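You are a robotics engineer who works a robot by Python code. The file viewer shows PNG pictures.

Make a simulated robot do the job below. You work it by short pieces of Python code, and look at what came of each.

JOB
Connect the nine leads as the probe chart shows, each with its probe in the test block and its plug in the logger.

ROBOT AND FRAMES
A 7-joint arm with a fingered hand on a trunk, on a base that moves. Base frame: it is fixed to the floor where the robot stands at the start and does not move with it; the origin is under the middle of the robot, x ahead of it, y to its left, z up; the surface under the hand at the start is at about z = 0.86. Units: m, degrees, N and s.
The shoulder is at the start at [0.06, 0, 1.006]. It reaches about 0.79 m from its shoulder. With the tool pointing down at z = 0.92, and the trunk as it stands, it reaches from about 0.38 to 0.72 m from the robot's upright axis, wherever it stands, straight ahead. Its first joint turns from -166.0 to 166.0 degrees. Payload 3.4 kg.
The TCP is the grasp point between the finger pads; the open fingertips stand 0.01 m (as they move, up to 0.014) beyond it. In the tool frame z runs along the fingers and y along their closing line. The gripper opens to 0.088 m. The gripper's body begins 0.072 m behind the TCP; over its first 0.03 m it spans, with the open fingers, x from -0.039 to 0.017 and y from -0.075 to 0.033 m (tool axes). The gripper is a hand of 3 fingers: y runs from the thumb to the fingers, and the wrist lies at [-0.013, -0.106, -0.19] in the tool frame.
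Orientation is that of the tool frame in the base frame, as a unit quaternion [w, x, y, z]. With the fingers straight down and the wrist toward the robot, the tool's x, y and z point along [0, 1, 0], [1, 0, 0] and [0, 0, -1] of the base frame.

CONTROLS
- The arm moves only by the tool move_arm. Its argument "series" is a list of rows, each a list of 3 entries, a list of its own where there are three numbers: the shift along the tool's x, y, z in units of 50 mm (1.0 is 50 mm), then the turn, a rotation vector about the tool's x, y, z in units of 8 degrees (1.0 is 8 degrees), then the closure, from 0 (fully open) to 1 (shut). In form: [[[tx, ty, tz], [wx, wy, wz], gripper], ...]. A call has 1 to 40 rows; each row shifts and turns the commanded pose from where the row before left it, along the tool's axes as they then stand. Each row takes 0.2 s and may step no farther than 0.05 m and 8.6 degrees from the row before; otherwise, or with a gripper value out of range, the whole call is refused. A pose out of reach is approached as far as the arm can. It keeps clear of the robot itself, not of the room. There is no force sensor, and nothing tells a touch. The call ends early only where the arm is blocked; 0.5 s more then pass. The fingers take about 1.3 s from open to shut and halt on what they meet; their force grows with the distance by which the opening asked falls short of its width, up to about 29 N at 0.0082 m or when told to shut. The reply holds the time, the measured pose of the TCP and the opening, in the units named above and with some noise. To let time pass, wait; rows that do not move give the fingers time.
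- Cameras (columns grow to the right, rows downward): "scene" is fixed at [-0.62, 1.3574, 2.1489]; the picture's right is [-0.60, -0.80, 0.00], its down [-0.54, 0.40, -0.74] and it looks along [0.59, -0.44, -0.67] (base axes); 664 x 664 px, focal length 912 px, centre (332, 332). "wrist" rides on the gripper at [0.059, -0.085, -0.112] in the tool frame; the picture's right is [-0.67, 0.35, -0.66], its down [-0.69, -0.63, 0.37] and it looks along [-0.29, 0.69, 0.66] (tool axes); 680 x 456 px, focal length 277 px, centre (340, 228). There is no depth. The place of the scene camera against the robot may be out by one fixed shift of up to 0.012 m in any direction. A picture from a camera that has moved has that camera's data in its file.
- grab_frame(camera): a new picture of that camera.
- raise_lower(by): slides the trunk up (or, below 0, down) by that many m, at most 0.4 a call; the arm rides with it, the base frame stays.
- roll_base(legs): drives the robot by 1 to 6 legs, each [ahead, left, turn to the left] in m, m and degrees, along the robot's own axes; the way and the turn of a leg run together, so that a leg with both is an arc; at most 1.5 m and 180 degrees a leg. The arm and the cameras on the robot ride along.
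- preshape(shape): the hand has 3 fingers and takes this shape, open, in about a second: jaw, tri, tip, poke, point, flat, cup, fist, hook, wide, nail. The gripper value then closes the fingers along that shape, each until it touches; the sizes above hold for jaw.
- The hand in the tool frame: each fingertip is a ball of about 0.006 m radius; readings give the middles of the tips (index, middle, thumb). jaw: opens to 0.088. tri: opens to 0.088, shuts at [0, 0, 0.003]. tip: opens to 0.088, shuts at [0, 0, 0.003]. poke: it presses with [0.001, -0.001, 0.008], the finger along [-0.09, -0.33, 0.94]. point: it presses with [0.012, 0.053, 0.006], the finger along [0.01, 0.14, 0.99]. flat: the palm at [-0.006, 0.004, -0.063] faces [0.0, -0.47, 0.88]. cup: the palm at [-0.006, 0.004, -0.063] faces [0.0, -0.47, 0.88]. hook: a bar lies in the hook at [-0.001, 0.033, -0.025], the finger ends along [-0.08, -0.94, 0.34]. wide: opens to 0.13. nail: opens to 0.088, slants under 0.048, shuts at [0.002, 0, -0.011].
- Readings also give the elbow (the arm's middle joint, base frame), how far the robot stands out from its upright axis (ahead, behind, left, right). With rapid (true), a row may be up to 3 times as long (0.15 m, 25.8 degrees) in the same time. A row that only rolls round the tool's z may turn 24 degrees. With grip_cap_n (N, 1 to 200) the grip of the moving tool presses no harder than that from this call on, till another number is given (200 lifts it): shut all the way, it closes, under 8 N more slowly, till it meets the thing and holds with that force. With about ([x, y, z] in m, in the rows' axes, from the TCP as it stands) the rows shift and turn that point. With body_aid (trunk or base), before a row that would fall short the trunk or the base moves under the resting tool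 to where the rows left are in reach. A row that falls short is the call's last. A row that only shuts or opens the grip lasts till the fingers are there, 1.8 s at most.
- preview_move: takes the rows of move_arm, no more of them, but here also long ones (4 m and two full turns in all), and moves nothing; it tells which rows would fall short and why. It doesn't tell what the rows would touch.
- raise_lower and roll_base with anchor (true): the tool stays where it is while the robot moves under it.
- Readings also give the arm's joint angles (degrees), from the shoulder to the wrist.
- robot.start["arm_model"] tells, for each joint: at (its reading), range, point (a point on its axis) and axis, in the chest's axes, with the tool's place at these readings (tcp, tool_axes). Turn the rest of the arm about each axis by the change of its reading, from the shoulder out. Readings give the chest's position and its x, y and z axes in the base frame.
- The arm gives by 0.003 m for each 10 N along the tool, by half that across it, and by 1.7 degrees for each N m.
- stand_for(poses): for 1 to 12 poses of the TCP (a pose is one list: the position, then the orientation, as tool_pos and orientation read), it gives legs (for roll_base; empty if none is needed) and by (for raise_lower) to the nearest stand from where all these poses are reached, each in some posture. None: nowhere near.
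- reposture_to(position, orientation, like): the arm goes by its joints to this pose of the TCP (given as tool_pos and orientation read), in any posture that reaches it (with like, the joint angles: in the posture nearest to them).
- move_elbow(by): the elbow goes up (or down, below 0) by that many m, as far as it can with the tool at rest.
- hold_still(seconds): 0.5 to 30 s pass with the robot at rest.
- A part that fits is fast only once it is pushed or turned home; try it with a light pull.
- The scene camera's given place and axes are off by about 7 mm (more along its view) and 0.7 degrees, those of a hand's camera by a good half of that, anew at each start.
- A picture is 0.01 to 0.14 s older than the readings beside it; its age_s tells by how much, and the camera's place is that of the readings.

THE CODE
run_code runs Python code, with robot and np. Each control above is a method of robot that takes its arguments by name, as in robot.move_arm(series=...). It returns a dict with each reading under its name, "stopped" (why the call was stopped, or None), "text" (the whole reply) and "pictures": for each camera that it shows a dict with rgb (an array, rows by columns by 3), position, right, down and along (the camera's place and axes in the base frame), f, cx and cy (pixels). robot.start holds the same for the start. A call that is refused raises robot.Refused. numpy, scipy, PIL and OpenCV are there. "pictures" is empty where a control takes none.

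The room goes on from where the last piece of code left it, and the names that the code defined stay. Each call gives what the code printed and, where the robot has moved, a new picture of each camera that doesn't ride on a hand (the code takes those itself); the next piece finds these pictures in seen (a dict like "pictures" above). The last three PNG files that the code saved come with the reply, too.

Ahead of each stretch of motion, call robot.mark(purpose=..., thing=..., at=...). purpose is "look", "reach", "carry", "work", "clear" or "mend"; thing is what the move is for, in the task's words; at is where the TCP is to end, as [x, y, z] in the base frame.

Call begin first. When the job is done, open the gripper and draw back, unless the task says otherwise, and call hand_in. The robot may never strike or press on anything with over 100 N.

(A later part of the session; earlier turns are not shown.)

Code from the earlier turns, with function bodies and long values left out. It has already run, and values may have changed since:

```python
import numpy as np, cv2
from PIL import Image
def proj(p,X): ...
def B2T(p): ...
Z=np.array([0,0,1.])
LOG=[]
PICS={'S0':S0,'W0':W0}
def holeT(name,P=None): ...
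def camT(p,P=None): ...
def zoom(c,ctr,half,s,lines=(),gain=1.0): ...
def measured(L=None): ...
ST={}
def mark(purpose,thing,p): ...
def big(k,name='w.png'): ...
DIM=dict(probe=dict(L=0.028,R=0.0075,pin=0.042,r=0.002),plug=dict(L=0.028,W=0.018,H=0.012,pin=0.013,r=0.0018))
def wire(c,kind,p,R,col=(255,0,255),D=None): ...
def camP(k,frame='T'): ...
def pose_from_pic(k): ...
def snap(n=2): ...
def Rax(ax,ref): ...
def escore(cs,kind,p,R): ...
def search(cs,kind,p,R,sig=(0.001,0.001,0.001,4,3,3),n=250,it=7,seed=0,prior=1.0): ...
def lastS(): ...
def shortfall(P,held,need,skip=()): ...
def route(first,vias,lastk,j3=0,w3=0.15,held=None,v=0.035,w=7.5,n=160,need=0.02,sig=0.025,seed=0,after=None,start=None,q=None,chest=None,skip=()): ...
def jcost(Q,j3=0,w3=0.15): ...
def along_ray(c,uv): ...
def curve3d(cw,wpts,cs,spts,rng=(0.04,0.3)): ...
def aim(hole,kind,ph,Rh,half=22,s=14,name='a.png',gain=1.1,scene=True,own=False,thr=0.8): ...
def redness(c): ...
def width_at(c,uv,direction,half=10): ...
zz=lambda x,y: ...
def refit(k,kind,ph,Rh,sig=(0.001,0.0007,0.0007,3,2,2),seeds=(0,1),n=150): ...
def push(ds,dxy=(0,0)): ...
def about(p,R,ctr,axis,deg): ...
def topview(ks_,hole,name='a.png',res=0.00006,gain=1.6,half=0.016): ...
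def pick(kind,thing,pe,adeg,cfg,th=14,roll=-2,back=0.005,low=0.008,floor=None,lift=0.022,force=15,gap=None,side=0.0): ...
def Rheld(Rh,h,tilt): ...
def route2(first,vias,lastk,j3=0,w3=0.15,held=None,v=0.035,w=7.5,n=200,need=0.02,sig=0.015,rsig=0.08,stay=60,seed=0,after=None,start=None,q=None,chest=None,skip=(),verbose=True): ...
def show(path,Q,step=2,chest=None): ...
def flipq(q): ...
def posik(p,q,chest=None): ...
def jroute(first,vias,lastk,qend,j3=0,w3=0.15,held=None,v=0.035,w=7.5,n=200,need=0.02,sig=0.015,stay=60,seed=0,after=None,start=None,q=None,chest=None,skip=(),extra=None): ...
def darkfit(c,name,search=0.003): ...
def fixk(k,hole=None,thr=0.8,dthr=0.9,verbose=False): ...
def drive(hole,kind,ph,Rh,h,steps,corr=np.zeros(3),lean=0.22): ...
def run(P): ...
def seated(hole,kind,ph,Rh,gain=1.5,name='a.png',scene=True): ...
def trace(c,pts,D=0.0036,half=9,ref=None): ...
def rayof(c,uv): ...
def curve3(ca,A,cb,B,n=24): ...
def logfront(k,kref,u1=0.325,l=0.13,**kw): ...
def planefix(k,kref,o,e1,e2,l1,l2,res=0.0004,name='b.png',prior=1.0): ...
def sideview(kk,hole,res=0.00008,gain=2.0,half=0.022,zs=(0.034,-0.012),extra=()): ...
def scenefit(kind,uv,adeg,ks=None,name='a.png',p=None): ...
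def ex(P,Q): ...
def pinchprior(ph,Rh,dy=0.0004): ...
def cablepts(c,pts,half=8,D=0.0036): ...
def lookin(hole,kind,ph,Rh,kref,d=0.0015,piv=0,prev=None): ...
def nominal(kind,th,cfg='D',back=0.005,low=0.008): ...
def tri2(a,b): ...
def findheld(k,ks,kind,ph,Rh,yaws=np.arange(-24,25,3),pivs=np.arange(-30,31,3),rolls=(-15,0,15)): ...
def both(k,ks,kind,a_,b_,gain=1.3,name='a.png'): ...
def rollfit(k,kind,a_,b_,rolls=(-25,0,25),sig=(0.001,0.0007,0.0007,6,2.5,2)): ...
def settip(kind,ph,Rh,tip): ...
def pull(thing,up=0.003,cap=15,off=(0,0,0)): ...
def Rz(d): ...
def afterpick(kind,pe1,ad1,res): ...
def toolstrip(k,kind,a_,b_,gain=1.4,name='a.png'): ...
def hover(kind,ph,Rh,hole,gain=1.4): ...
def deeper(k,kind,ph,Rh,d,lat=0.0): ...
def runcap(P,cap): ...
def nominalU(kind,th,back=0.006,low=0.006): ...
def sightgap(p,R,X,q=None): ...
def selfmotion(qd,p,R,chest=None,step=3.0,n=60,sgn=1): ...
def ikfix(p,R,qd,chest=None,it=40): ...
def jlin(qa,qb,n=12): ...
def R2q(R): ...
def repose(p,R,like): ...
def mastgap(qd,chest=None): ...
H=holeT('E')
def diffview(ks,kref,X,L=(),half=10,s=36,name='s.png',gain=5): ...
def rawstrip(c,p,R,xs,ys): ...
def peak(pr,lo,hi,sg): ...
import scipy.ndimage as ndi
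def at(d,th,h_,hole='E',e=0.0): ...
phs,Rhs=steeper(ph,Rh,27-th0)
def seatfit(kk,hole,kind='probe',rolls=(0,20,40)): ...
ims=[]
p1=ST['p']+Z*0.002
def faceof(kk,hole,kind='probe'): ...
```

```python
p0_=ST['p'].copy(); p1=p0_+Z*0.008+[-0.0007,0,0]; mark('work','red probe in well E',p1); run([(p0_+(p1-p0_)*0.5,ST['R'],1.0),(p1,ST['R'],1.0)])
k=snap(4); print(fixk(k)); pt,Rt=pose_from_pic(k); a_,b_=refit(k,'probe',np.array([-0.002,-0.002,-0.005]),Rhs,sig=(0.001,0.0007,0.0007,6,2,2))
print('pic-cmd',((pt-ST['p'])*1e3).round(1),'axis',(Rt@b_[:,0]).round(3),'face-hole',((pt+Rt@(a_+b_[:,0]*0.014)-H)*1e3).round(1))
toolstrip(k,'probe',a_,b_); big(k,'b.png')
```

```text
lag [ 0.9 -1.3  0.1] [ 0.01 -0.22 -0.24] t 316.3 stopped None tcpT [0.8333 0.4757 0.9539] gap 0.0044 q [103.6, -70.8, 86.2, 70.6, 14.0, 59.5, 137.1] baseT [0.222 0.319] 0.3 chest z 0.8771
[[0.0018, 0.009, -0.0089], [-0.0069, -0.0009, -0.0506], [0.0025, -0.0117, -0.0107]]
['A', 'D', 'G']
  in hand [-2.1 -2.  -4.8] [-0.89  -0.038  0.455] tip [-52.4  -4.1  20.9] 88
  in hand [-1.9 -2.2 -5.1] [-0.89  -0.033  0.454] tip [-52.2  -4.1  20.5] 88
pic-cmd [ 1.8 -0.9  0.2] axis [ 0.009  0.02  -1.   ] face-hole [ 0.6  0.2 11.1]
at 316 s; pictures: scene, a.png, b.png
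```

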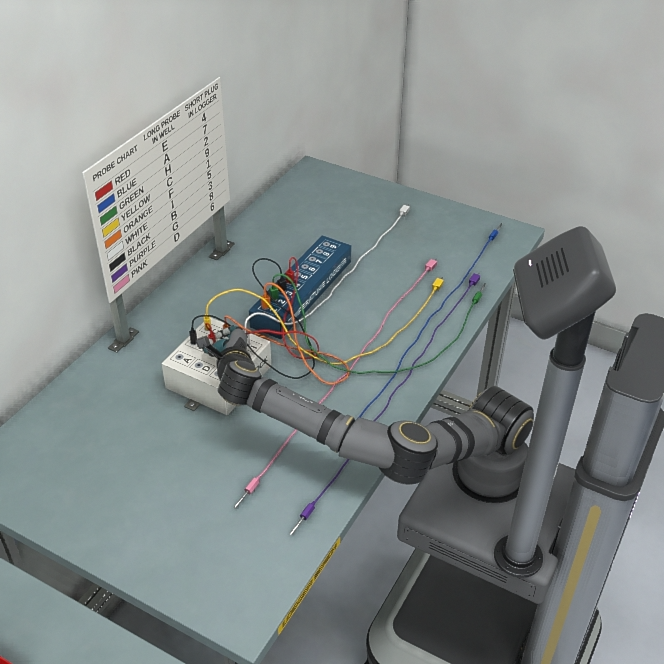

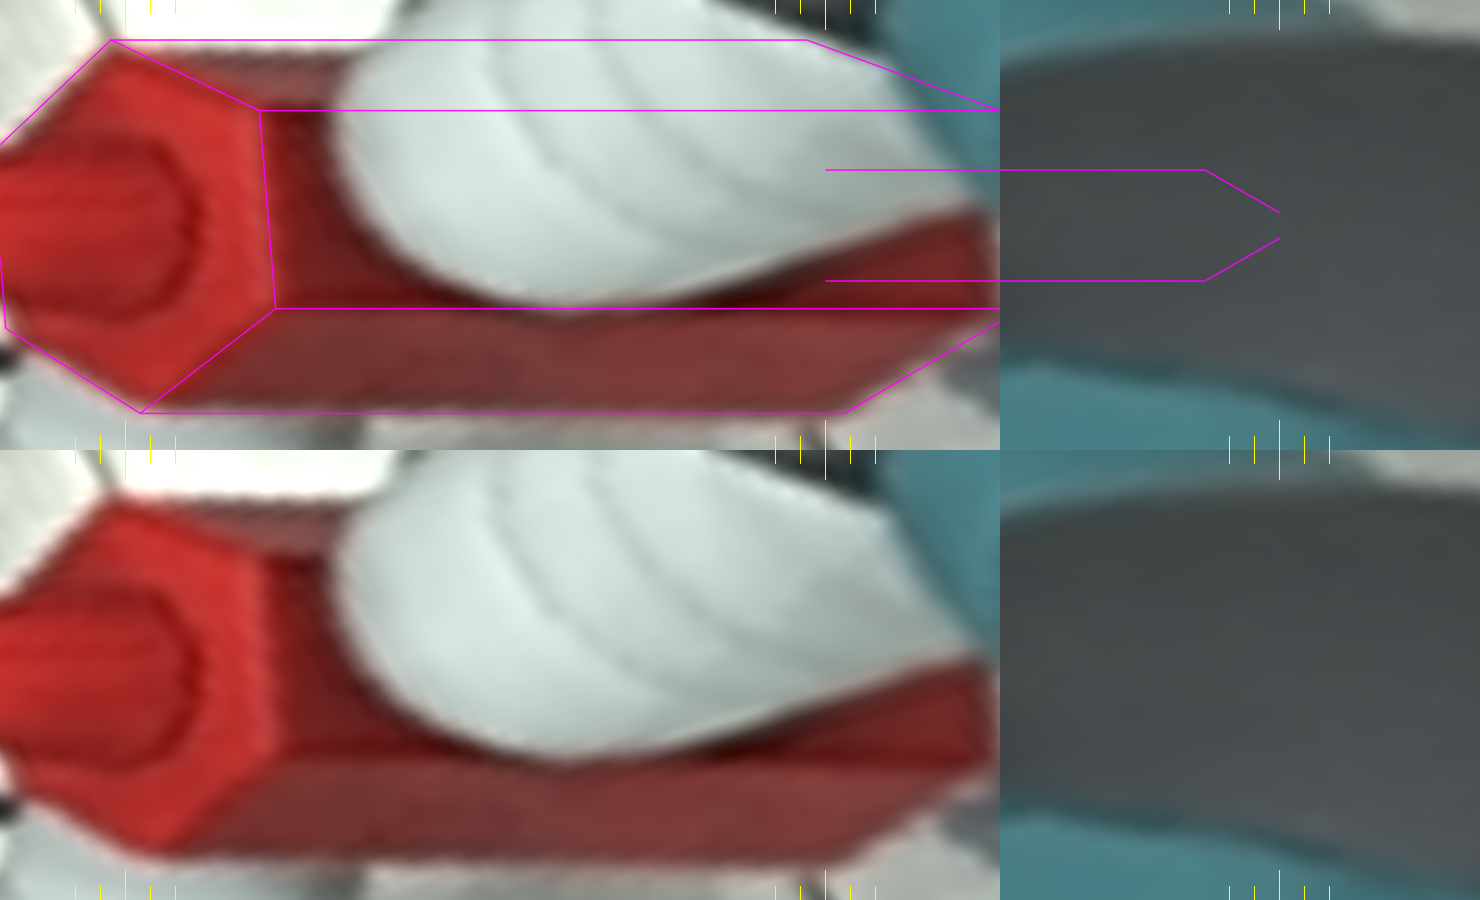

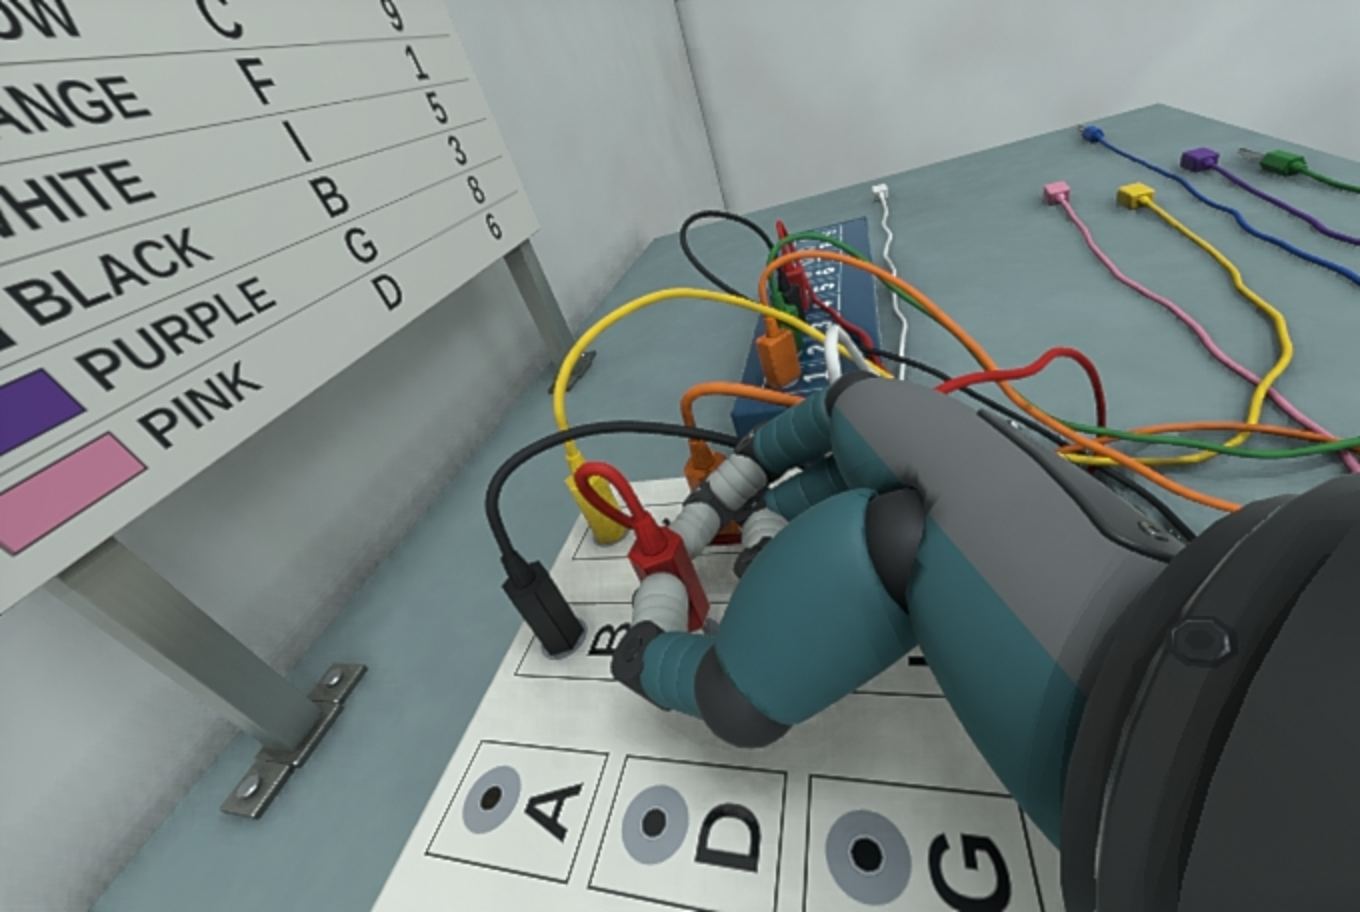

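```python
p0_=ST['p'].copy(); R_=ST['R']; b0=p0_+np.array([-0.0007,0.0,-0.0112]); ln=np.array([0.2,0.1,-1.0])
P=[(p0_+(b0-p0_)*0.45,R_,1.0),(b0,R_,1.0),(b0+ln*0.003,R_,1.0),(b0+ln*0.0055,R_,1.0),(b0+ln*0.0072,R_,1.0),(b0+ln*0.0072,R_,1.0)]
mark('work','red probe into well E',b0); runcap(P,23)
k,face=seated('E','probe',a_,b_)
```

```text
lag [-0.9 -1.3  5.3] t 317.5 stopped None tcpT [0.8326 0.475  0.9422] gap 0.004 q [102.9, -72.3, 86.6, 72.4, 14.4, 58.2, 138.3] baseT [0.222 0.319] 0.3 chest z 0.8772
[[0.0031, 0.0076, -0.0103], [-0.0069, -0.0009, -0.0506], [0.0044, -0.0124, -0.0113]]
W135 rings ['A', 'D'] pic-cmd [-0.  -2.   5.2] face - hole [ 0.4  0.1 -0.9] axis [ 0.005  0.024 -1.   ] in hand [-0.4 -2.5 -4.7] score 79
at 318 s; pictures: scene, a.png
```

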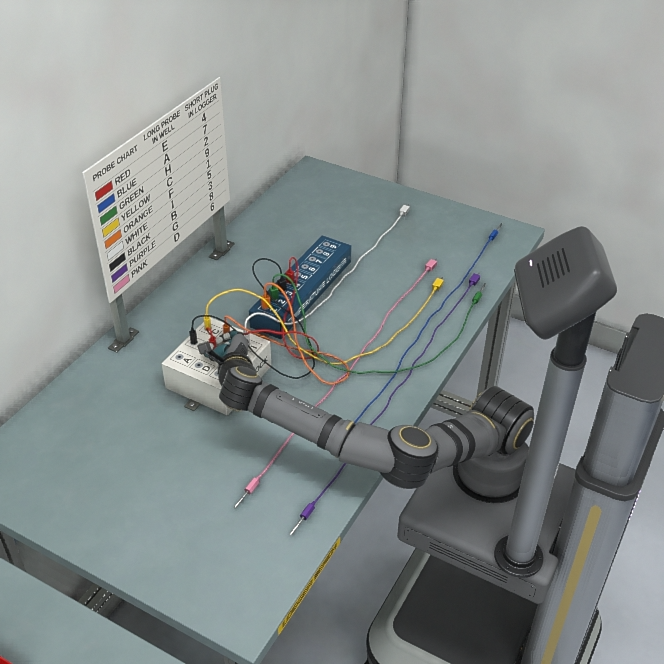

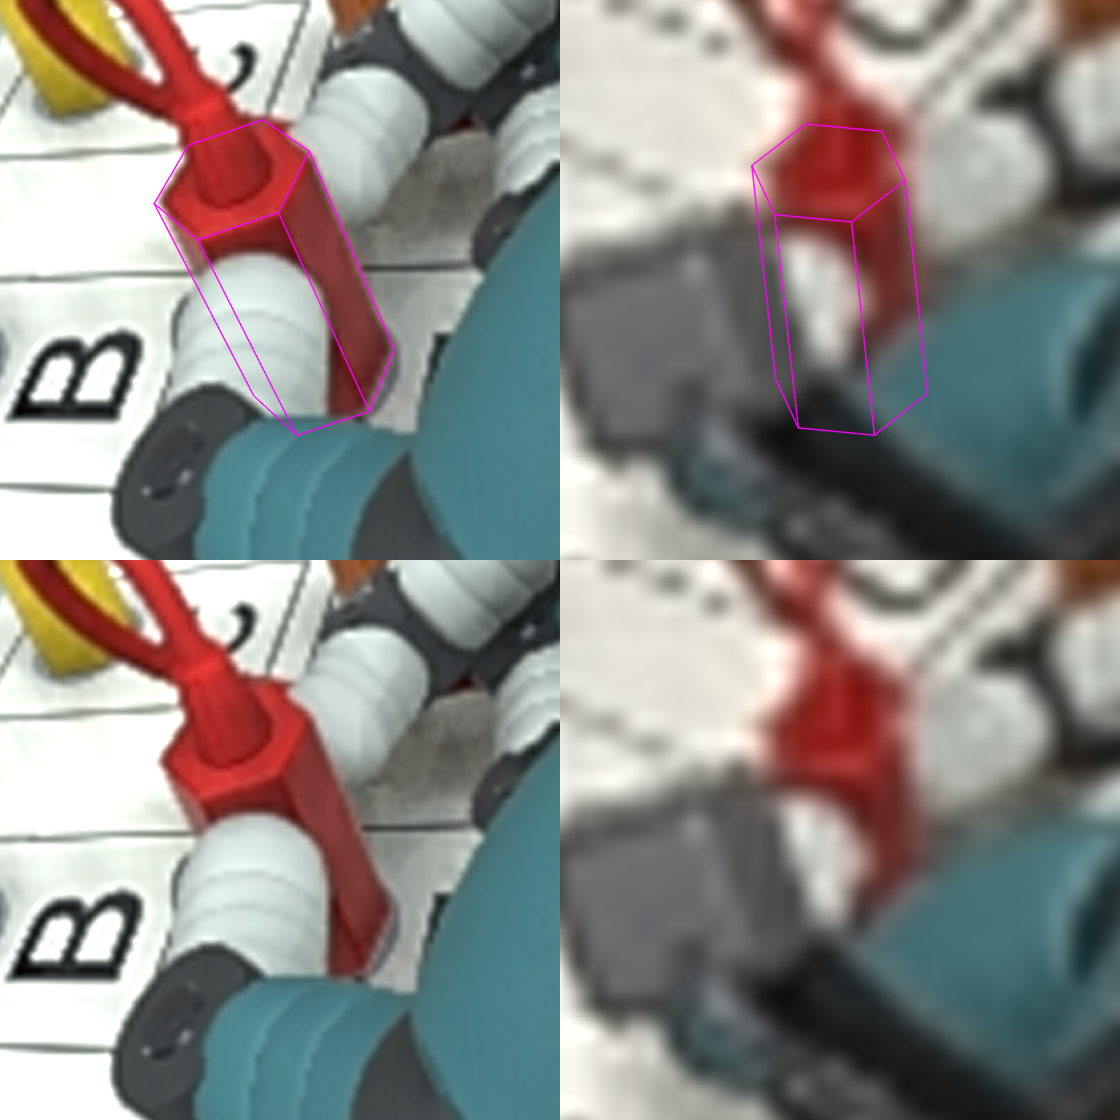

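```python
def facenow(hole,kind,Rw,z0=0.0,k=None):
    if k is None: k=snap(4); fixk(k)
    H_=holeT(hole); cw=camP(k); L=DIM[kind]['L']/2; zs=np.arange(-0.003,0.0061,0.0001)
    sc=np.array([escore([cw],kind,H_+Z*(L+z_),Rw) for z_ in zs]); z_=zs[ndi.gaussian_filter1d(sc,2).argmax()]
    pt,Rt=pose_from_pic(k); print(k,'cmd z',round(PICS[k]['est'][0][2],4),'pic-cmd',((pt-PICS[k]['est'][0])*1e3).round(1),'face',round(z_*1e3,1),'score',round(sc.max())); return k
pt,Rt=pose_from_pic(k); RwE=Rax(-Z,Rt@b_); facenow('E','probe',RwE,k=k); KK=[k]
mark('work','red probe in well E',b0+Z*0.002)
run([(b0+ln*0.0035,R_,1.0),(b0,R_,1.0)]); KK.append(facenow('E','probe',RwE))
run([(b0+Z*0.0022,R_,1.0)]); KK.append(facenow('E','probe',RwE))
for kk in ('W131','W132','W133'): facenow('E','probe',RwE,k=kk)
def seatrow(KK,hole,kind,Rw,gain=1.5,size=400):
    row=[]
    for kk in KK:
        c=camT(PICS[kk]); H_=holeT(hole); half=c['f']*0.022/((H_-c['position'])@c['along']); L=DIM[kind]['L']/2
        row.append(zoom(c,proj(c,H_+Z*L),half,size/2/half+1e-6,wire(c,kind,H_+Z*L,Rw)[:-4],gain)[:size,:size])
    return np.hstack(row)
Image.fromarray(np.vstack([seatrow(KK,'E','probe',RwE,size=480),seatrow(['W131','W132','W133'],'E','probe',RwE,size=480)])).save('a.png')
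```

```text
W135 cmd z 0.9358 pic-cmd [-0.  -2.   5.2] face -0.4 score 40
lag [ 0.1 -2.5 -0.7] [ 0.04 -0.22 -0.16] t 318.3 stopped None tcpT [0.8317 0.4737 0.9421] gap 0.0031 q [102.7, -71.9, 86.5, 72.6, 14.5, 58.3, 137.7] baseT [0.222 0.319] 0.4 chest z 0.877
[[0.0031, 0.0076, -0.0103], [-0.0069, -0.0009, -0.0506], [0.0029, -0.0124, -0.0105]]
W136 cmd z 0.943 pic-cmd [ 1.  -1.7 -0.9] face -0.0 score 49
lag [-0.2 -0.5 -0. ] [ 0.05 -0.18 -0.19] t 318.9 stopped None tcpT [0.8315 0.4758 0.9455] gap 0.0032 q [102.9, -71.7, 86.4, 72.3, 14.4, 58.5, 137.6] baseT [0.222 0.319] 0.3 chest z 0.8771
[[0.0031, 0.0076, -0.0103], [-0.0069, -0.0009, -0.0506], [0.0029, -0.0124, -0.0105]]
W137 cmd z 0.9452 pic-cmd [ 1.1 -1.6 -0.3] face 2.7 score 55
W131 cmd z 0.9336 pic-cmd [-0.1 -2.2  6.8] face -0.5 score 29
W132 cmd z 0.9442 pic-cmd [ 1.5 -0.8 -0.2] face 1.5 score -1
W133 cmd z 0.9462 pic-cmd [ 1.6 -0.8 -0.8] face -2.7 score -3
at 319 s; pictures: scene, a.png
```

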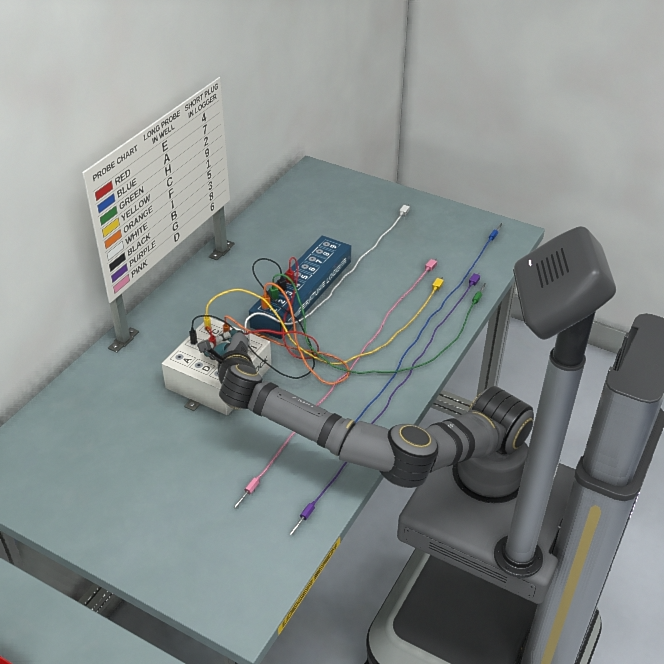

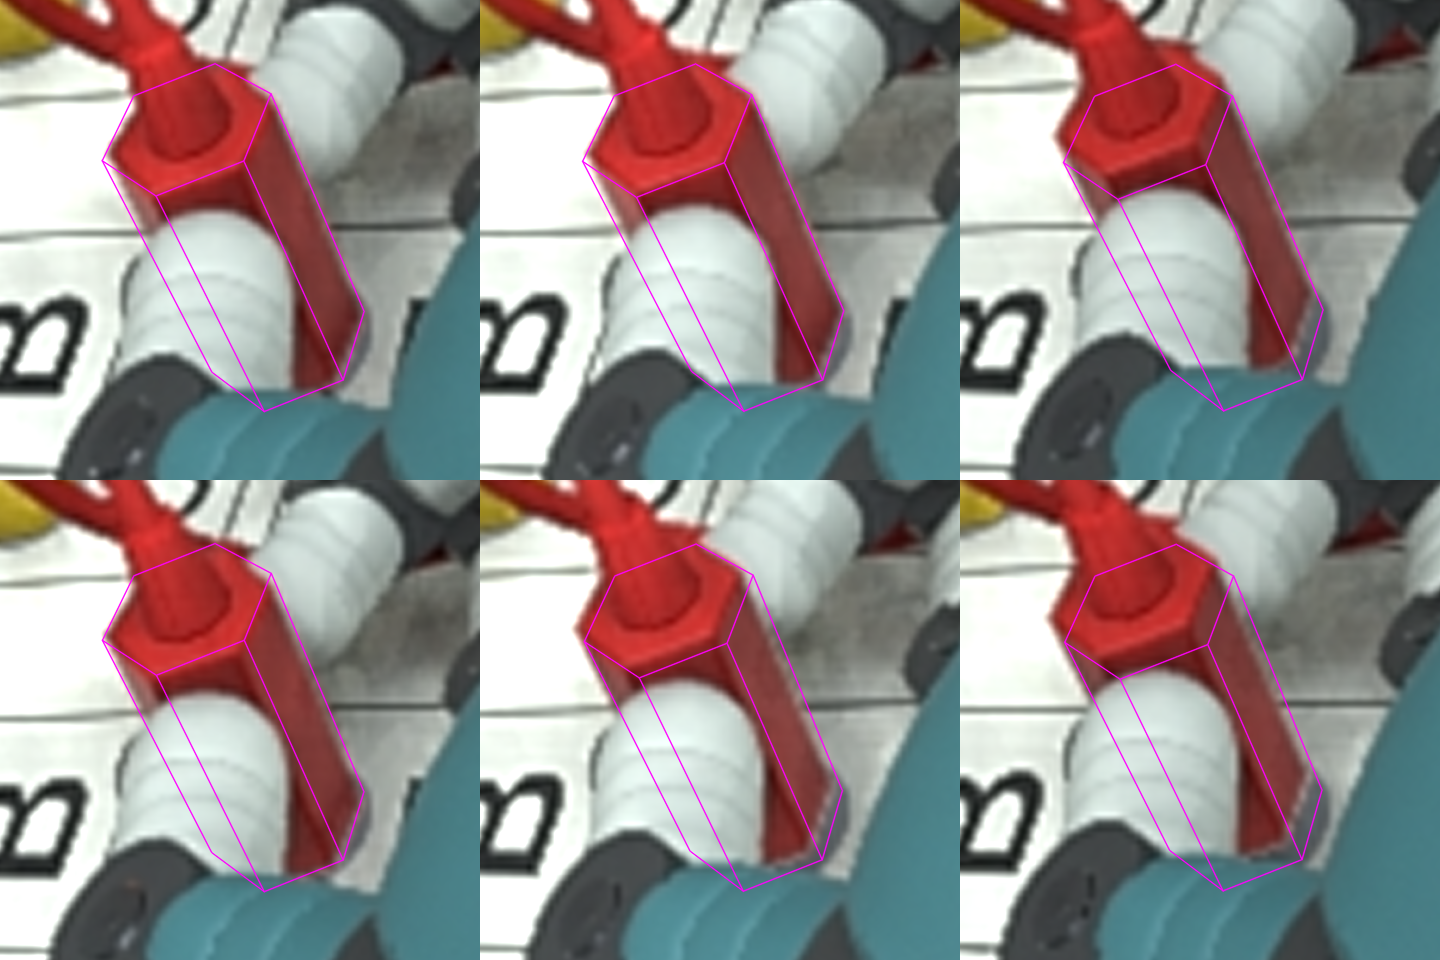

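```python
def bestroll(kk,hole,kind='probe'):
    H_=holeT(hole); cw=camP(kk); L=DIM[kind]['L']/2; best=[]
    for r_ in np.arange(0,60 if kind=='probe' else 180,3):
        Rw=Rax(-Z,Rz(r_)@np.array([[0,1,0],[0,0,-1],[-1,0,0.]]))
        for z_ in np.arange(-0.001,0.0021,0.0005): best.append((escore([cw],kind,H_+Z*(L+z_),Rw),z_,Rw))
    return max(best,key=lambda t:t[0])[2]
rows=[]
for hole,KK_ in [('I',['W37','W38']),('F',['W46','W47']),('C',['W107','W108']),('B',['W115','W116'])]:
    for kk in KK_:
        if 'dT' not in PICS[kk]: print(kk,fixk(kk))
    Rw=bestroll(KK_[0] if hole!='I' else KK_[1],hole); rows.append(seatrow(KK_,hole,'probe',Rw,gain=1.1 if hole!='B' else 2,size=370))
    for kk in KK_: facenow(hole,'probe',Rw,k=kk)
Image.fromarray(np.vstack([np.hstack(rows[:2]),np.hstack(rows[2:])])).save('a.png')
```

```text
W37 []
W38 []
W37 cmd z 0.9418 pic-cmd [ 0.3 -0.4  3.5] face 4.9 score 33
W38 cmd z 0.9513 pic-cmd [-0.5  0.  -1.1] face 0.8 score 74
W46 cmd z 0.9381 pic-cmd [-0.7  0.3  3.7] face -0.2 score 49
W47 cmd z 0.9456 pic-cmd [-0.4  0.2 -1.1] face 0.8 score 55
W107 cmd z 0.9294 pic-cmd [-1.7 -0.3  5.4] face -0.2 score 53
W108 cmd z 0.9391 pic-cmd [-0.2 -0.4 -2.2] face -0.0 score 47
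W115 []
W116 []
W115 cmd z 0.9425 pic-cmd [-1.3 -0.1  2.7] face 0.3 score 157
W116 cmd z 0.951 pic-cmd [ 0.5 -0.3 -3.1] face 0.7 score 144
at 319 s; pictures: a.png
```

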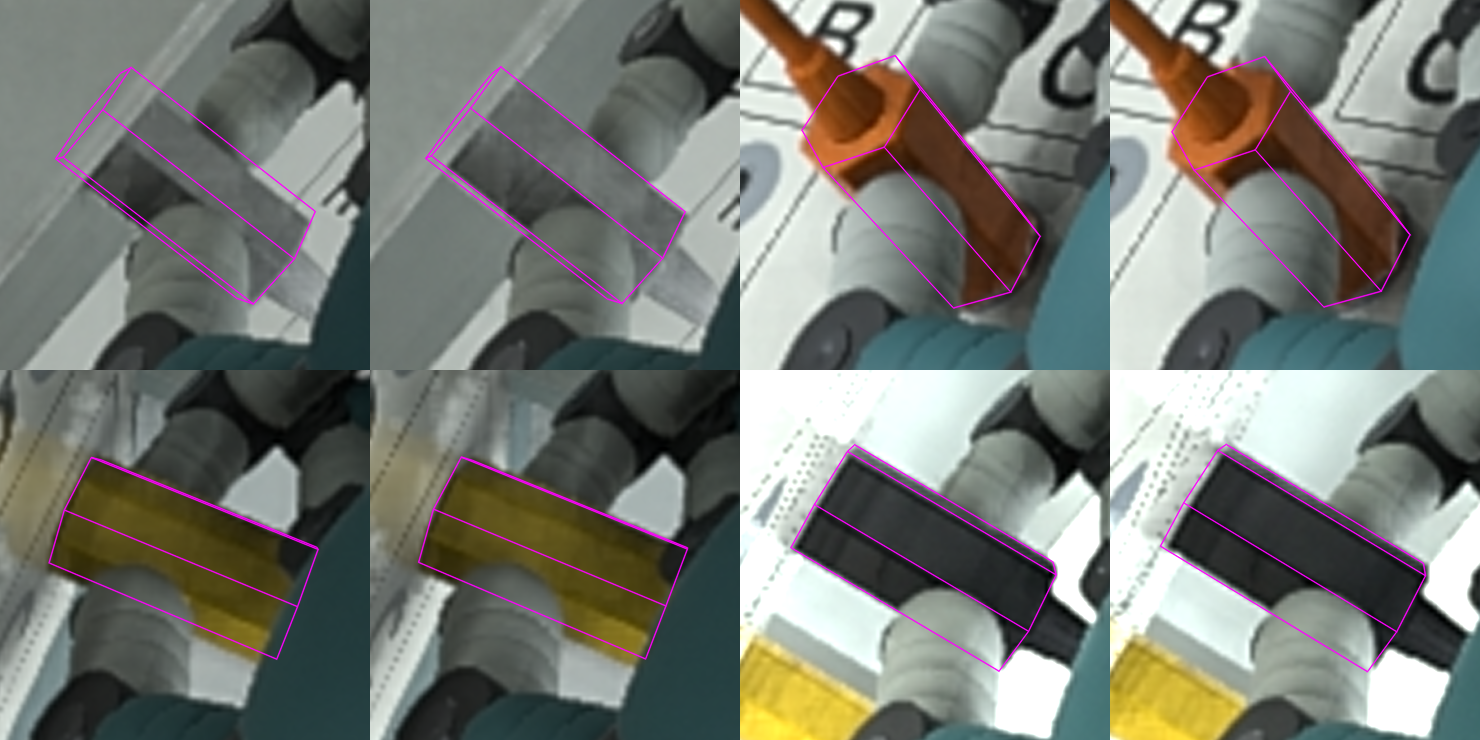

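```python
allW=[a for a in PICS if a[0]=='W' and int(a[1:])>=47]
cand={h_:[] for h_ in 'IFCB'}
for kk in allW:
    c=camT(PICS[kk])
    for h_ in 'IFCB':
        X=holeT(h_)+Z*0.014; uv=proj(c,X); d=np.linalg.norm(X-c['position'])
        if 20<uv[0]<660 and 20<uv[1]<436 and d<0.26 and (X-c['position'])@c['along']>0: cand[h_].append((kk,round(d,2),'dT' in PICS[kk]))
print(cand['F']); print(cand['I'])
```

```text
[('W47', np.float64(0.15), True), ('W84', np.float64(0.23), True), ('W85', np.float64(0.23), True), ('W86', np.float64(0.23), True), ('W87', np.float64(0.23), True), ('W88', np.float64(0.23), True), ('W91', np.float64(0.19), True), ('W92', np.float64(0.19), True), ('W93', np.float64(0.19), True), ('W94', np.float64(0.19), True), ('W95', np.float64(0.19), True), ('W96', np.float64(0.19), True), ('W102', np.float64(0.14), True), ('W103', np.float64(0.13), True), ('W104', np.float64(0.13), True), ('W105', np.float64(0.13), True), ('W106', np.float64(0.14), True), ('W107', np.float64(0.14), True), ('W108', np.float64(0.14), True), ('W109', np.float64(0.14), True), ('W112', np.float64(0.17), True), ('W113', np.float64(0.17), True), ('W114', np.float64(0.17), True), ('W115', np.float64(0.17), False), ('W116', np.float64(0.17), False), ('W125', np.float64(0.2), True), ('W126', np.float64(0.19), True), ('W127', np.float64(0.19), False), ('W128', np.float64(0.19), True), ('W129', np.float64(0.19), True), ('W130', np.float64(0.2), True), ('W131', np.float64(0.18), True), ('W132', np.float64(0.19), True), ('W133', np.float64(0.19), True), ('W134', np.float64(0.19), True), ('W135', np.float64(0.18), True), ('W136', np.float64(0.18), True), ('W137', np.float64(0.19), True)]
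[('W47', np.float64(0.15), True), ('W94', np.float64(0.16), True), ('W95', np.float64(0.16), True), ('W102', np.float64(0.15), True), ('W113', np.float64(0.17), True), ('W125', np.float64(0.18), True), ('W126', np.float64(0.17), True), ('W127', np.float64(0.17), False), ('W128', np.float64(0.17), True), ('W129', np.float64(0.17), True), ('W130', np.float64(0.18), True), ('W131', np.float64(0.17), True), ('W132', np.float64(0.18), True), ('W133', np.float64(0.18), True), ('W134', np.float64(0.18), True), ('W135', np.float64(0.17), True), ('W136', np.float64(0.18), True), ('W137', np.float64(0.18), True)]
at 319 s; pictures: none, as the robot has not moved
```

```python
rows=[]
for h_,KK_ in [('F',['W85','W93','W103','W106']),('F',['W112','W114','W121','W123']),('I',['W47','W95','W121','W123'])]:
    row=[]
    for kk in KK_:
        if 'dT' not in PICS[kk]: print(kk,fixk(kk))
        Rw=bestroll(kk,h_); row.append(seatrow([kk],h_,'probe',Rw,gain=1.3,size=370)); facenow(h_,'probe',Rw,k=kk)
    rows.append(np.hstack(row))
Image.fromarray(np.vstack(rows)).save('a.png')
for kk in ('W121','W123'):
    for h_ in 'BC': print(h_,end=' '); facenow(h_,'probe',bestroll(kk,h_),k=kk)
```

```text
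W85 cmd z 0.9328 pic-cmd [0.2 1.  2. ] face 4.9 score 1
W93 cmd z 0.9411 pic-cmd [-0.5 -0.   0.8] face -1.6 score 57
W103 cmd z 0.9913 pic-cmd [ 0.5 -0.1 -1.6] face 0.5 score 227
W106 cmd z 0.9389 pic-cmd [-1.2  0.2  2.4] face 0.5 score 165
W112 cmd z 1.0072 pic-cmd [ 1.2 -1.1 -0.3] face 0.5 score 173
W114 cmd z 0.9893 pic-cmd [-0.3  0.3 -0.1] face 0.5 score 225
W121 ['A', 'E']
W121 cmd z 1.0953 pic-cmd [-0.2 -0.7  1.4] face -0.6 score 70
W123 ['E', '8', '9']
W123 cmd z 1.087 pic-cmd [-0.7 -0.2  0.3] face -2.4 score 43
W47 cmd z 0.9456 pic-cmd [-0.4  0.2 -1.1] face 0.8 score 40
W95 cmd z 0.9141 pic-cmd [-0.4  3.2  5.9] face -3.0 score 0
W121 cmd z 1.0953 pic-cmd [-0.2 -0.7  1.4] face 1.6 score 50
W123 cmd z 1.087 pic-cmd [-0.7 -0.2  0.3] face 1.0 score 26
B W121 cmd z 1.0953 pic-cmd [-0.2 -0.7  1.4] face 0.6 score 81
C W121 cmd z 1.0953 pic-cmd [-0.2 -0.7  1.4] face -0.7 score 47
B W123 cmd z 1.087 pic-cmd [-0.7 -0.2  0.3] face 0.7 score 97
C W123 cmd z 1.087 pic-cmd [-0.7 -0.2  0.3] face -1.5 score 25
at 319 s; pictures: a.png
```

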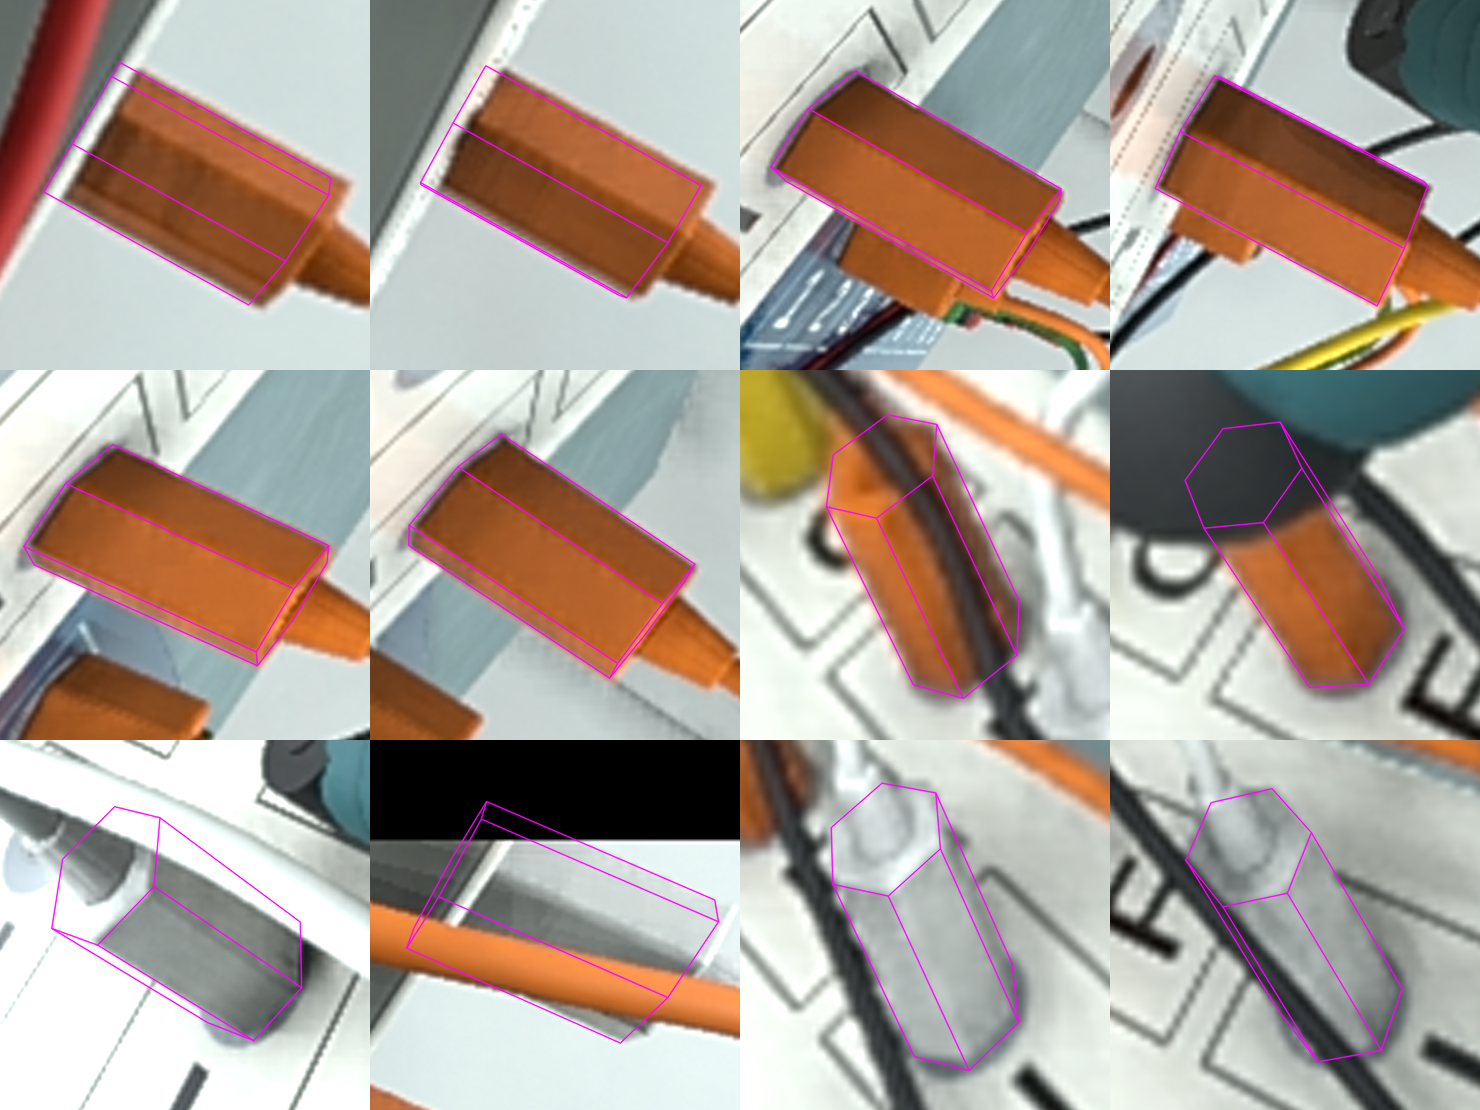

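```python
def rollof(kk,hole):
    H_=holeT(hole); cw=camP(kk); out=[]
    for r_ in np.arange(0,60,6):
        Rw=Rax(-Z,Rz(r_)@np.array([[0,1,0],[0,0,-1],[-1,0,0.]])); out.append(search([cw],'probe',H_+Z*0.0143,Rw,sig=(0.0005,0.0004,0.0004,3,0.7,0.7),n=50,it=4))
    p,R,s=max(out,key=lambda t:t[2]); return round(np.degrees(np.arctan2(R[1,1],R[0,1]))%60,1),((p+R[:,0]*0.014-H_)*1e3).round(1).tolist(),R[:2,0].round(3).tolist(),round(s)
for h_,KK_ in [('F',['W46','W47','W85','W93','W103','W106','W112','W114','W121','W123','W131','W136']),('I',['W38','W47','W121','W123']),('B',['W115','W116','W121','W123','W131','W136']),('C',['W107','W108','W112','W114','W116','W131','W136'])]:
    for kk in KK_: print(h_,kk,rollof(kk,h_))
```

```text
F W46 (np.float64(19.6), [-0.5, -0.0, 0.2], [0.005, -0.004], 99)
F W47 (np.float64(29.0), [-0.5, 1.0, 0.2], [0.006, 0.005], 78)
Traceback (most recent call last):
  File "code54", line 28, in search
    a2,b2=fitend(cs,kind,a,b,sig=sig,use=HU+('pin',),ranges=(0.9,0.8),p0=p,R0_=R,verbose=False); s1=escore(cs,kind,a2,b2)
          ~~~~~~^^^^^^^^^^^^^^^^^^^^^^^^^^^^^^^^^^^^^^^^^^^^^^^^^^^^^^^^^^^^^^^^^^^^^^^^^^^^^^^
  File "code16", line 51, in fitend
    s=least_squares(full,x,max_nfev=30); x=s.x
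  File "code16", line 50, in full
    r=res(y); return np.r_[np.sign(r)*np.sqrt(np.log1p(r*r)),y[:3]*1e-3/sig[:3],y[3:6]/sig[3:]]
  File "code16", line 48, in res
    return np.concatenate(r)
           ~~~~~~~~~~~~~~^^^
ValueError: need at least one array to concatenate
at 319 s; pictures: none, as the robot has not moved
```

```python
def rollof(kk,hole):
    H_=holeT(hole); cw=camP(kk); out=[]
    for r_ in np.arange(0,60,6):
        Rw=Rax(-Z,Rz(r_)@np.array([[0,1,0],[0,0,-1],[-1,0,0.]]))
        try: out.append(search([cw],'probe',H_+Z*0.0143,Rw,sig=(0.0005,0.0004,0.0004,3,0.7,0.7),n=50,it=4))
        except Exception: pass
    if not out: return None
    p,R,s=max(out,key=lambda t:t[2]); return float(round(np.degrees(np.arctan2(R[1,1],R[0,1]))%60,1)),((p+R[:,0]*0.014-H_)*1e3).round(1).tolist(),R[:2,0].round(3).tolist(),round(s)
for h_,KK_ in [('F',['W93','W103','W106','W112','W114','W121','W131','W136']),('I',['W38','W47','W121','W123']),('B',['W115','W116','W121','W131','W136']),('C',['W107','W108','W112','W114','W116','W136'])]:
    for kk in KK_: print(h_,kk,rollof(kk,h_))
```

```text
F W93 (28.7, [-0.1, 0.7, 1.5], [-0.02, -0.007], 63)
F W103 (26.8, [0.0, -1.3, 0.3], [0.006, -0.038], 255)
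F W106 (28.8, [-0.1, -0.0, 0.4], [0.005, 0.009], 266)
F W112 (29.3, [0.2, -0.4, 0.3], [0.0, 0.007], 189)
F W114 (29.8, [-0.1, 0.1, 0.4], [-0.007, 0.03], 258)
F W121 (23.6, [0.0, -0.2, -0.6], [-0.002, -0.015], 94)
F W131 (28.9, [0.0, -0.0, -0.2], [-0.003, -0.007], 95)
F W136 (29.2, [-0.0, -0.4, 0.0], [-0.002, -0.02], 73)
I W38 (30.5, [-0.1, -0.1, 1.0], [-0.007, 0.011], 121)
I W47 (33.0, [0.4, 0.3, 0.3], [0.001, -0.008], 115)
I W121 (42.3, [0.7, 0.6, 0.5], [0.006, -0.002], 96)
I W123 (27.2, [0.3, -0.8, 0.5], [0.006, -0.025], 45)
B W115 (17.9, [-0.0, -0.2, 0.3], [0.001, -0.005], 169)
B W116 (17.4, [0.7, -0.6, 0.4], [0.006, 0.004], 177)
B W121 (16.0, [0.4, 0.3, 0.6], [-0.005, 0.008], 94)
B W131 (16.3, [0.9, -0.9, -0.3], [0.015, -0.01], 185)
B W136 (16.6, [0.4, -0.4, 0.2], [-0.003, 0.002], 189)
C W107 (21.1, [-0.5, -0.1, -0.1], [0.004, 0.007], 88)
C W108 (18.2, [-0.5, 0.2, 0.1], [0.004, 0.021], 96)
C W112 (20.3, [0.1, -0.4, -0.3], [-0.005, -0.02], 156)
C W114 (55.4, [-1.0, -0.1, -0.0], [-0.015, 0.002], 140)
C W116 (55.2, [-0.5, -0.2, 1.1], [-0.007, -0.018], 81)
C W136 (11.0, [-0.6, 0.6, 0.1], [-0.005, 0.001], 107)
at 319 s; pictures: none, as the robot has not moved
```

```python
z0=0.9426; c0=np.array([b0[0],b0[1]+0.0003,z0])
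mark('work','red probe in well E',c0+Z*0.012); run([(c0+Z*0.007,R_,1.0),(c0+Z*0.012,R_,1.0)])
def facenow(hole,kind,Rw,z0=0.0,k=None,zs=(-0.003,0.0061)):
    if k is None: k=snap(4); fixk(k)
    H_=holeT(hole); cw=camP(k); L=DIM[kind]['L']/2; zz=np.arange(zs[0],zs[1],0.00025)
    sc=np.array([max(escore([cw],kind,H_+np.array([a,b,L+z_]),Rw) for a,b in [(0,0),(0.0004,0),(-0.0004,0),(0,0.0004),(0,-0.0004)]) for z_ in zz]); z_=zz[sc.argmax()]
    p,R,s=search([cw],kind,H_+Z*(L+z_),Rw,sig=(0.0005,0.0003,0.0003,3,0.5,0.5),n=80,it=4)
    pt,Rt=pose_from_pic(k); print(k,'cmd z',round(PICS[k]['est'][0][2],4),'pic-cmd',((pt-PICS[k]['est'][0])*1e3).round(1),'face',round(z_*1e3,1),((p+R[:,0]*L-H_)*1e3).round(1),'score',round(sc.max()),round(s)); return k
KK=[facenow('E','probe',RwE,zs=(0.008,0.016))]
mark('work','red probe into well E',c0); run([(c0+Z*0.007,R_,1.0),(c0+Z*0.003,R_,1.0)]); KK.append(facenow('E','probe',RwE,zs=(0,0.008)))
run([(c0+Z*0.0005,R_,1.0)]); KK.append(facenow('E','probe',RwE))
Image.fromarray(seatrow(KK,'E','probe',RwE,size=480)).save('a.png')
```

```text
lag [ 0.5 -0.8  0.9] [ 0.12 -0.18 -0.19] t 319.8 stopped None tcpT [0.8318 0.4759 0.9557] gap 0.003 q [103.4, -70.8, 85.9, 70.8, 14.2, 59.6, 136.8] baseT [0.222 0.319] 0.3 chest z 0.8771
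[[0.0031, 0.0076, -0.0103], [-0.0069, -0.0009, -0.0506], [0.0029, -0.0124, -0.0105]]
W138 cmd z 0.9546 pic-cmd [ 1.3 -1.4  0.9] face 12.5 [ 0.6  0.  12.5] score 88 89
lag [ 0.1 -1.1  4.7] [-0.02 -0.48 -0.2 ] t 320.7 stopped None tcpT [0.8321 0.4761 0.9506] gap 0.0032 q [102.9, -71.5, 86.0, 71.8, 14.3, 58.9, 137.3] baseT [0.222 0.319] 0.3 chest z 0.8772
[[0.0031, 0.0076, -0.0103], [-0.0069, -0.0009, -0.0506], [0.0035, -0.0122, -0.0104]]
W139 cmd z 0.9456 pic-cmd [ 0.1 -1.6  4.9] face 5.0 [ 0.1 -0.1  5. ] score 33 36
lag [-1.  -1.9  4.7] [ 0.03 -0.45 -0.21] t 321.3 stopped None tcpT [0.8305 0.4741 0.9481] gap 0.0032 q [102.9, -71.7, 86.1, 72.1, 14.5, 58.7, 137.5] baseT [0.222 0.319] 0.3 chest z 0.8772
[[0.0031, 0.0076, -0.0103], [-0.0069, -0.0009, -0.0506], [0.0035, -0.0122, -0.0104]]
W140 cmd z 0.9431 pic-cmd [ 0.2 -1.7  4.9] face 6.0 [ 0.1 -0.2  6.2] score 72 87
at 321 s; pictures: scene, a.png
```

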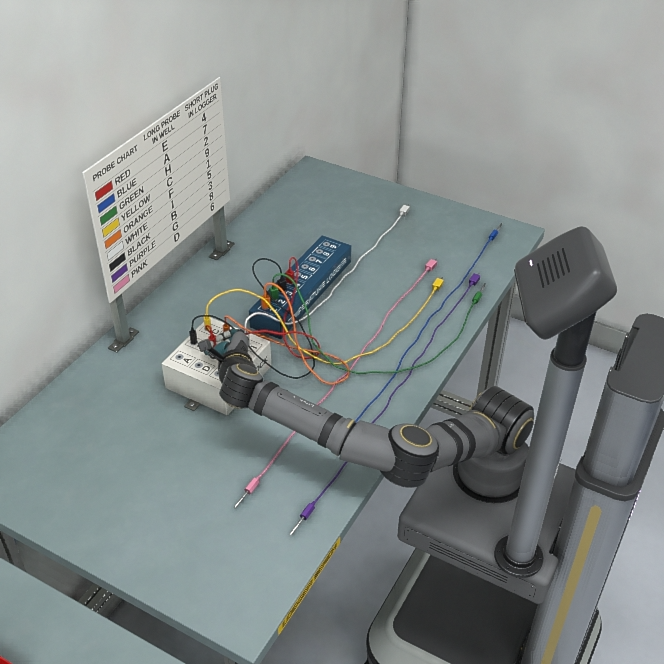

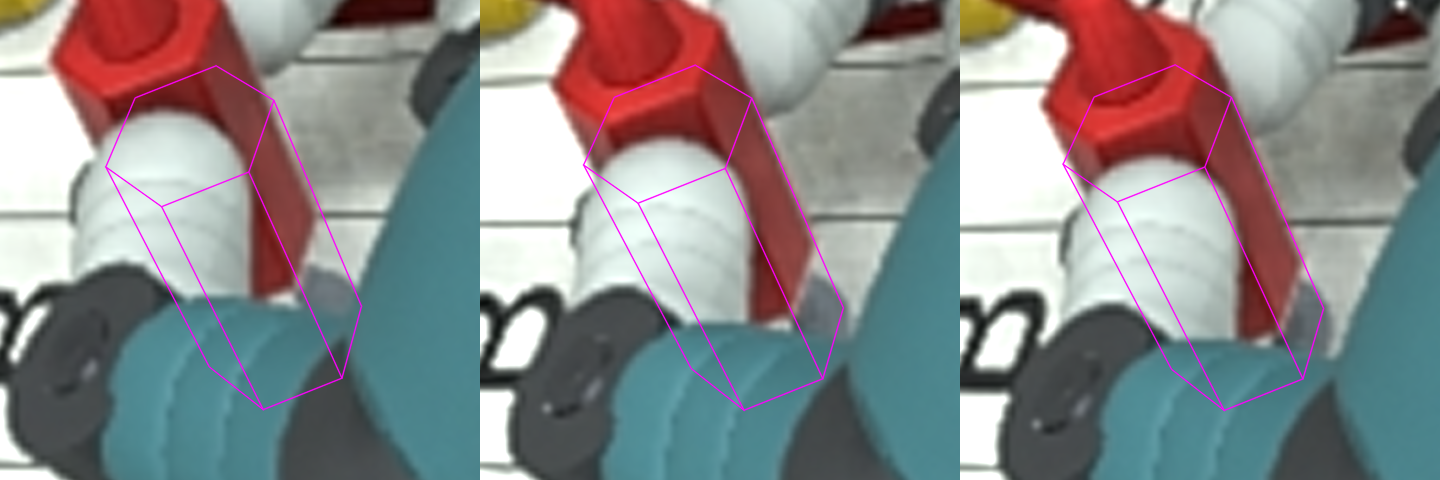

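```python
def cz(z,e=0): return (np.array([c0[0]+0.2*e,c0[1]+0.1*e,z]),R_,1.0)
mark('work','red probe into well E',cz(0.9395)[0]); run([cz(0.940,0.002),cz(0.937,0.003),cz(0.935,0.005),cz(0.9335,0.006)]); KK=[facenow('E','probe',RwE)]
mark('work','red probe in well E',cz(0.9412)[0]); run([cz(0.937,0.003),cz(0.9395),cz(0.9412)]); KK.append(facenow('E','probe',RwE))
Image.fromarray(seatrow(KK,'E','probe',RwE,size=480)).save('a.png'); big(KK[-1],'b.png')
```

```text
lag [-2.4 -1.6  7.2] [-0.11 -0.55 -0.16] t 322.5 stopped None tcpT [0.8308 0.4755 0.9404] gap 0.0033 q [102.6, -72.6, 86.4, 72.9, 14.8, 58.0, 138.1] baseT [0.222 0.319] 0.3 chest z 0.8773
[[0.0031, 0.0076, -0.0103], [-0.0069, -0.0009, -0.0506], [0.0046, -0.0116, -0.0104]]
W141 cmd z 0.9335 pic-cmd [-1.1 -2.1  6.8] face -0.5 [ 0.7  0.1 -0.6] score 74 77
lag [ 0.1 -0.1  1.2] [ 0.17 -0.18 -0.17] t 323.6 stopped None tcpT [0.8313 0.477  0.9431] gap 0.0022 q [102.8, -72.2, 86.3, 72.4, 14.9, 58.5, 137.7] baseT [0.222 0.319] 0.3 chest z 0.8775
[[0.0024, 0.007, -0.0082], [-0.0069, -0.0009, -0.0506], [0.0029, -0.012, -0.0096]]
W142 cmd z 0.9412 pic-cmd [ 0.6 -0.6  0.5] face 3.8 [-0.4 -0.3  3.9] score 7 24
at 324 s; pictures: scene, a.png, b.png
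```

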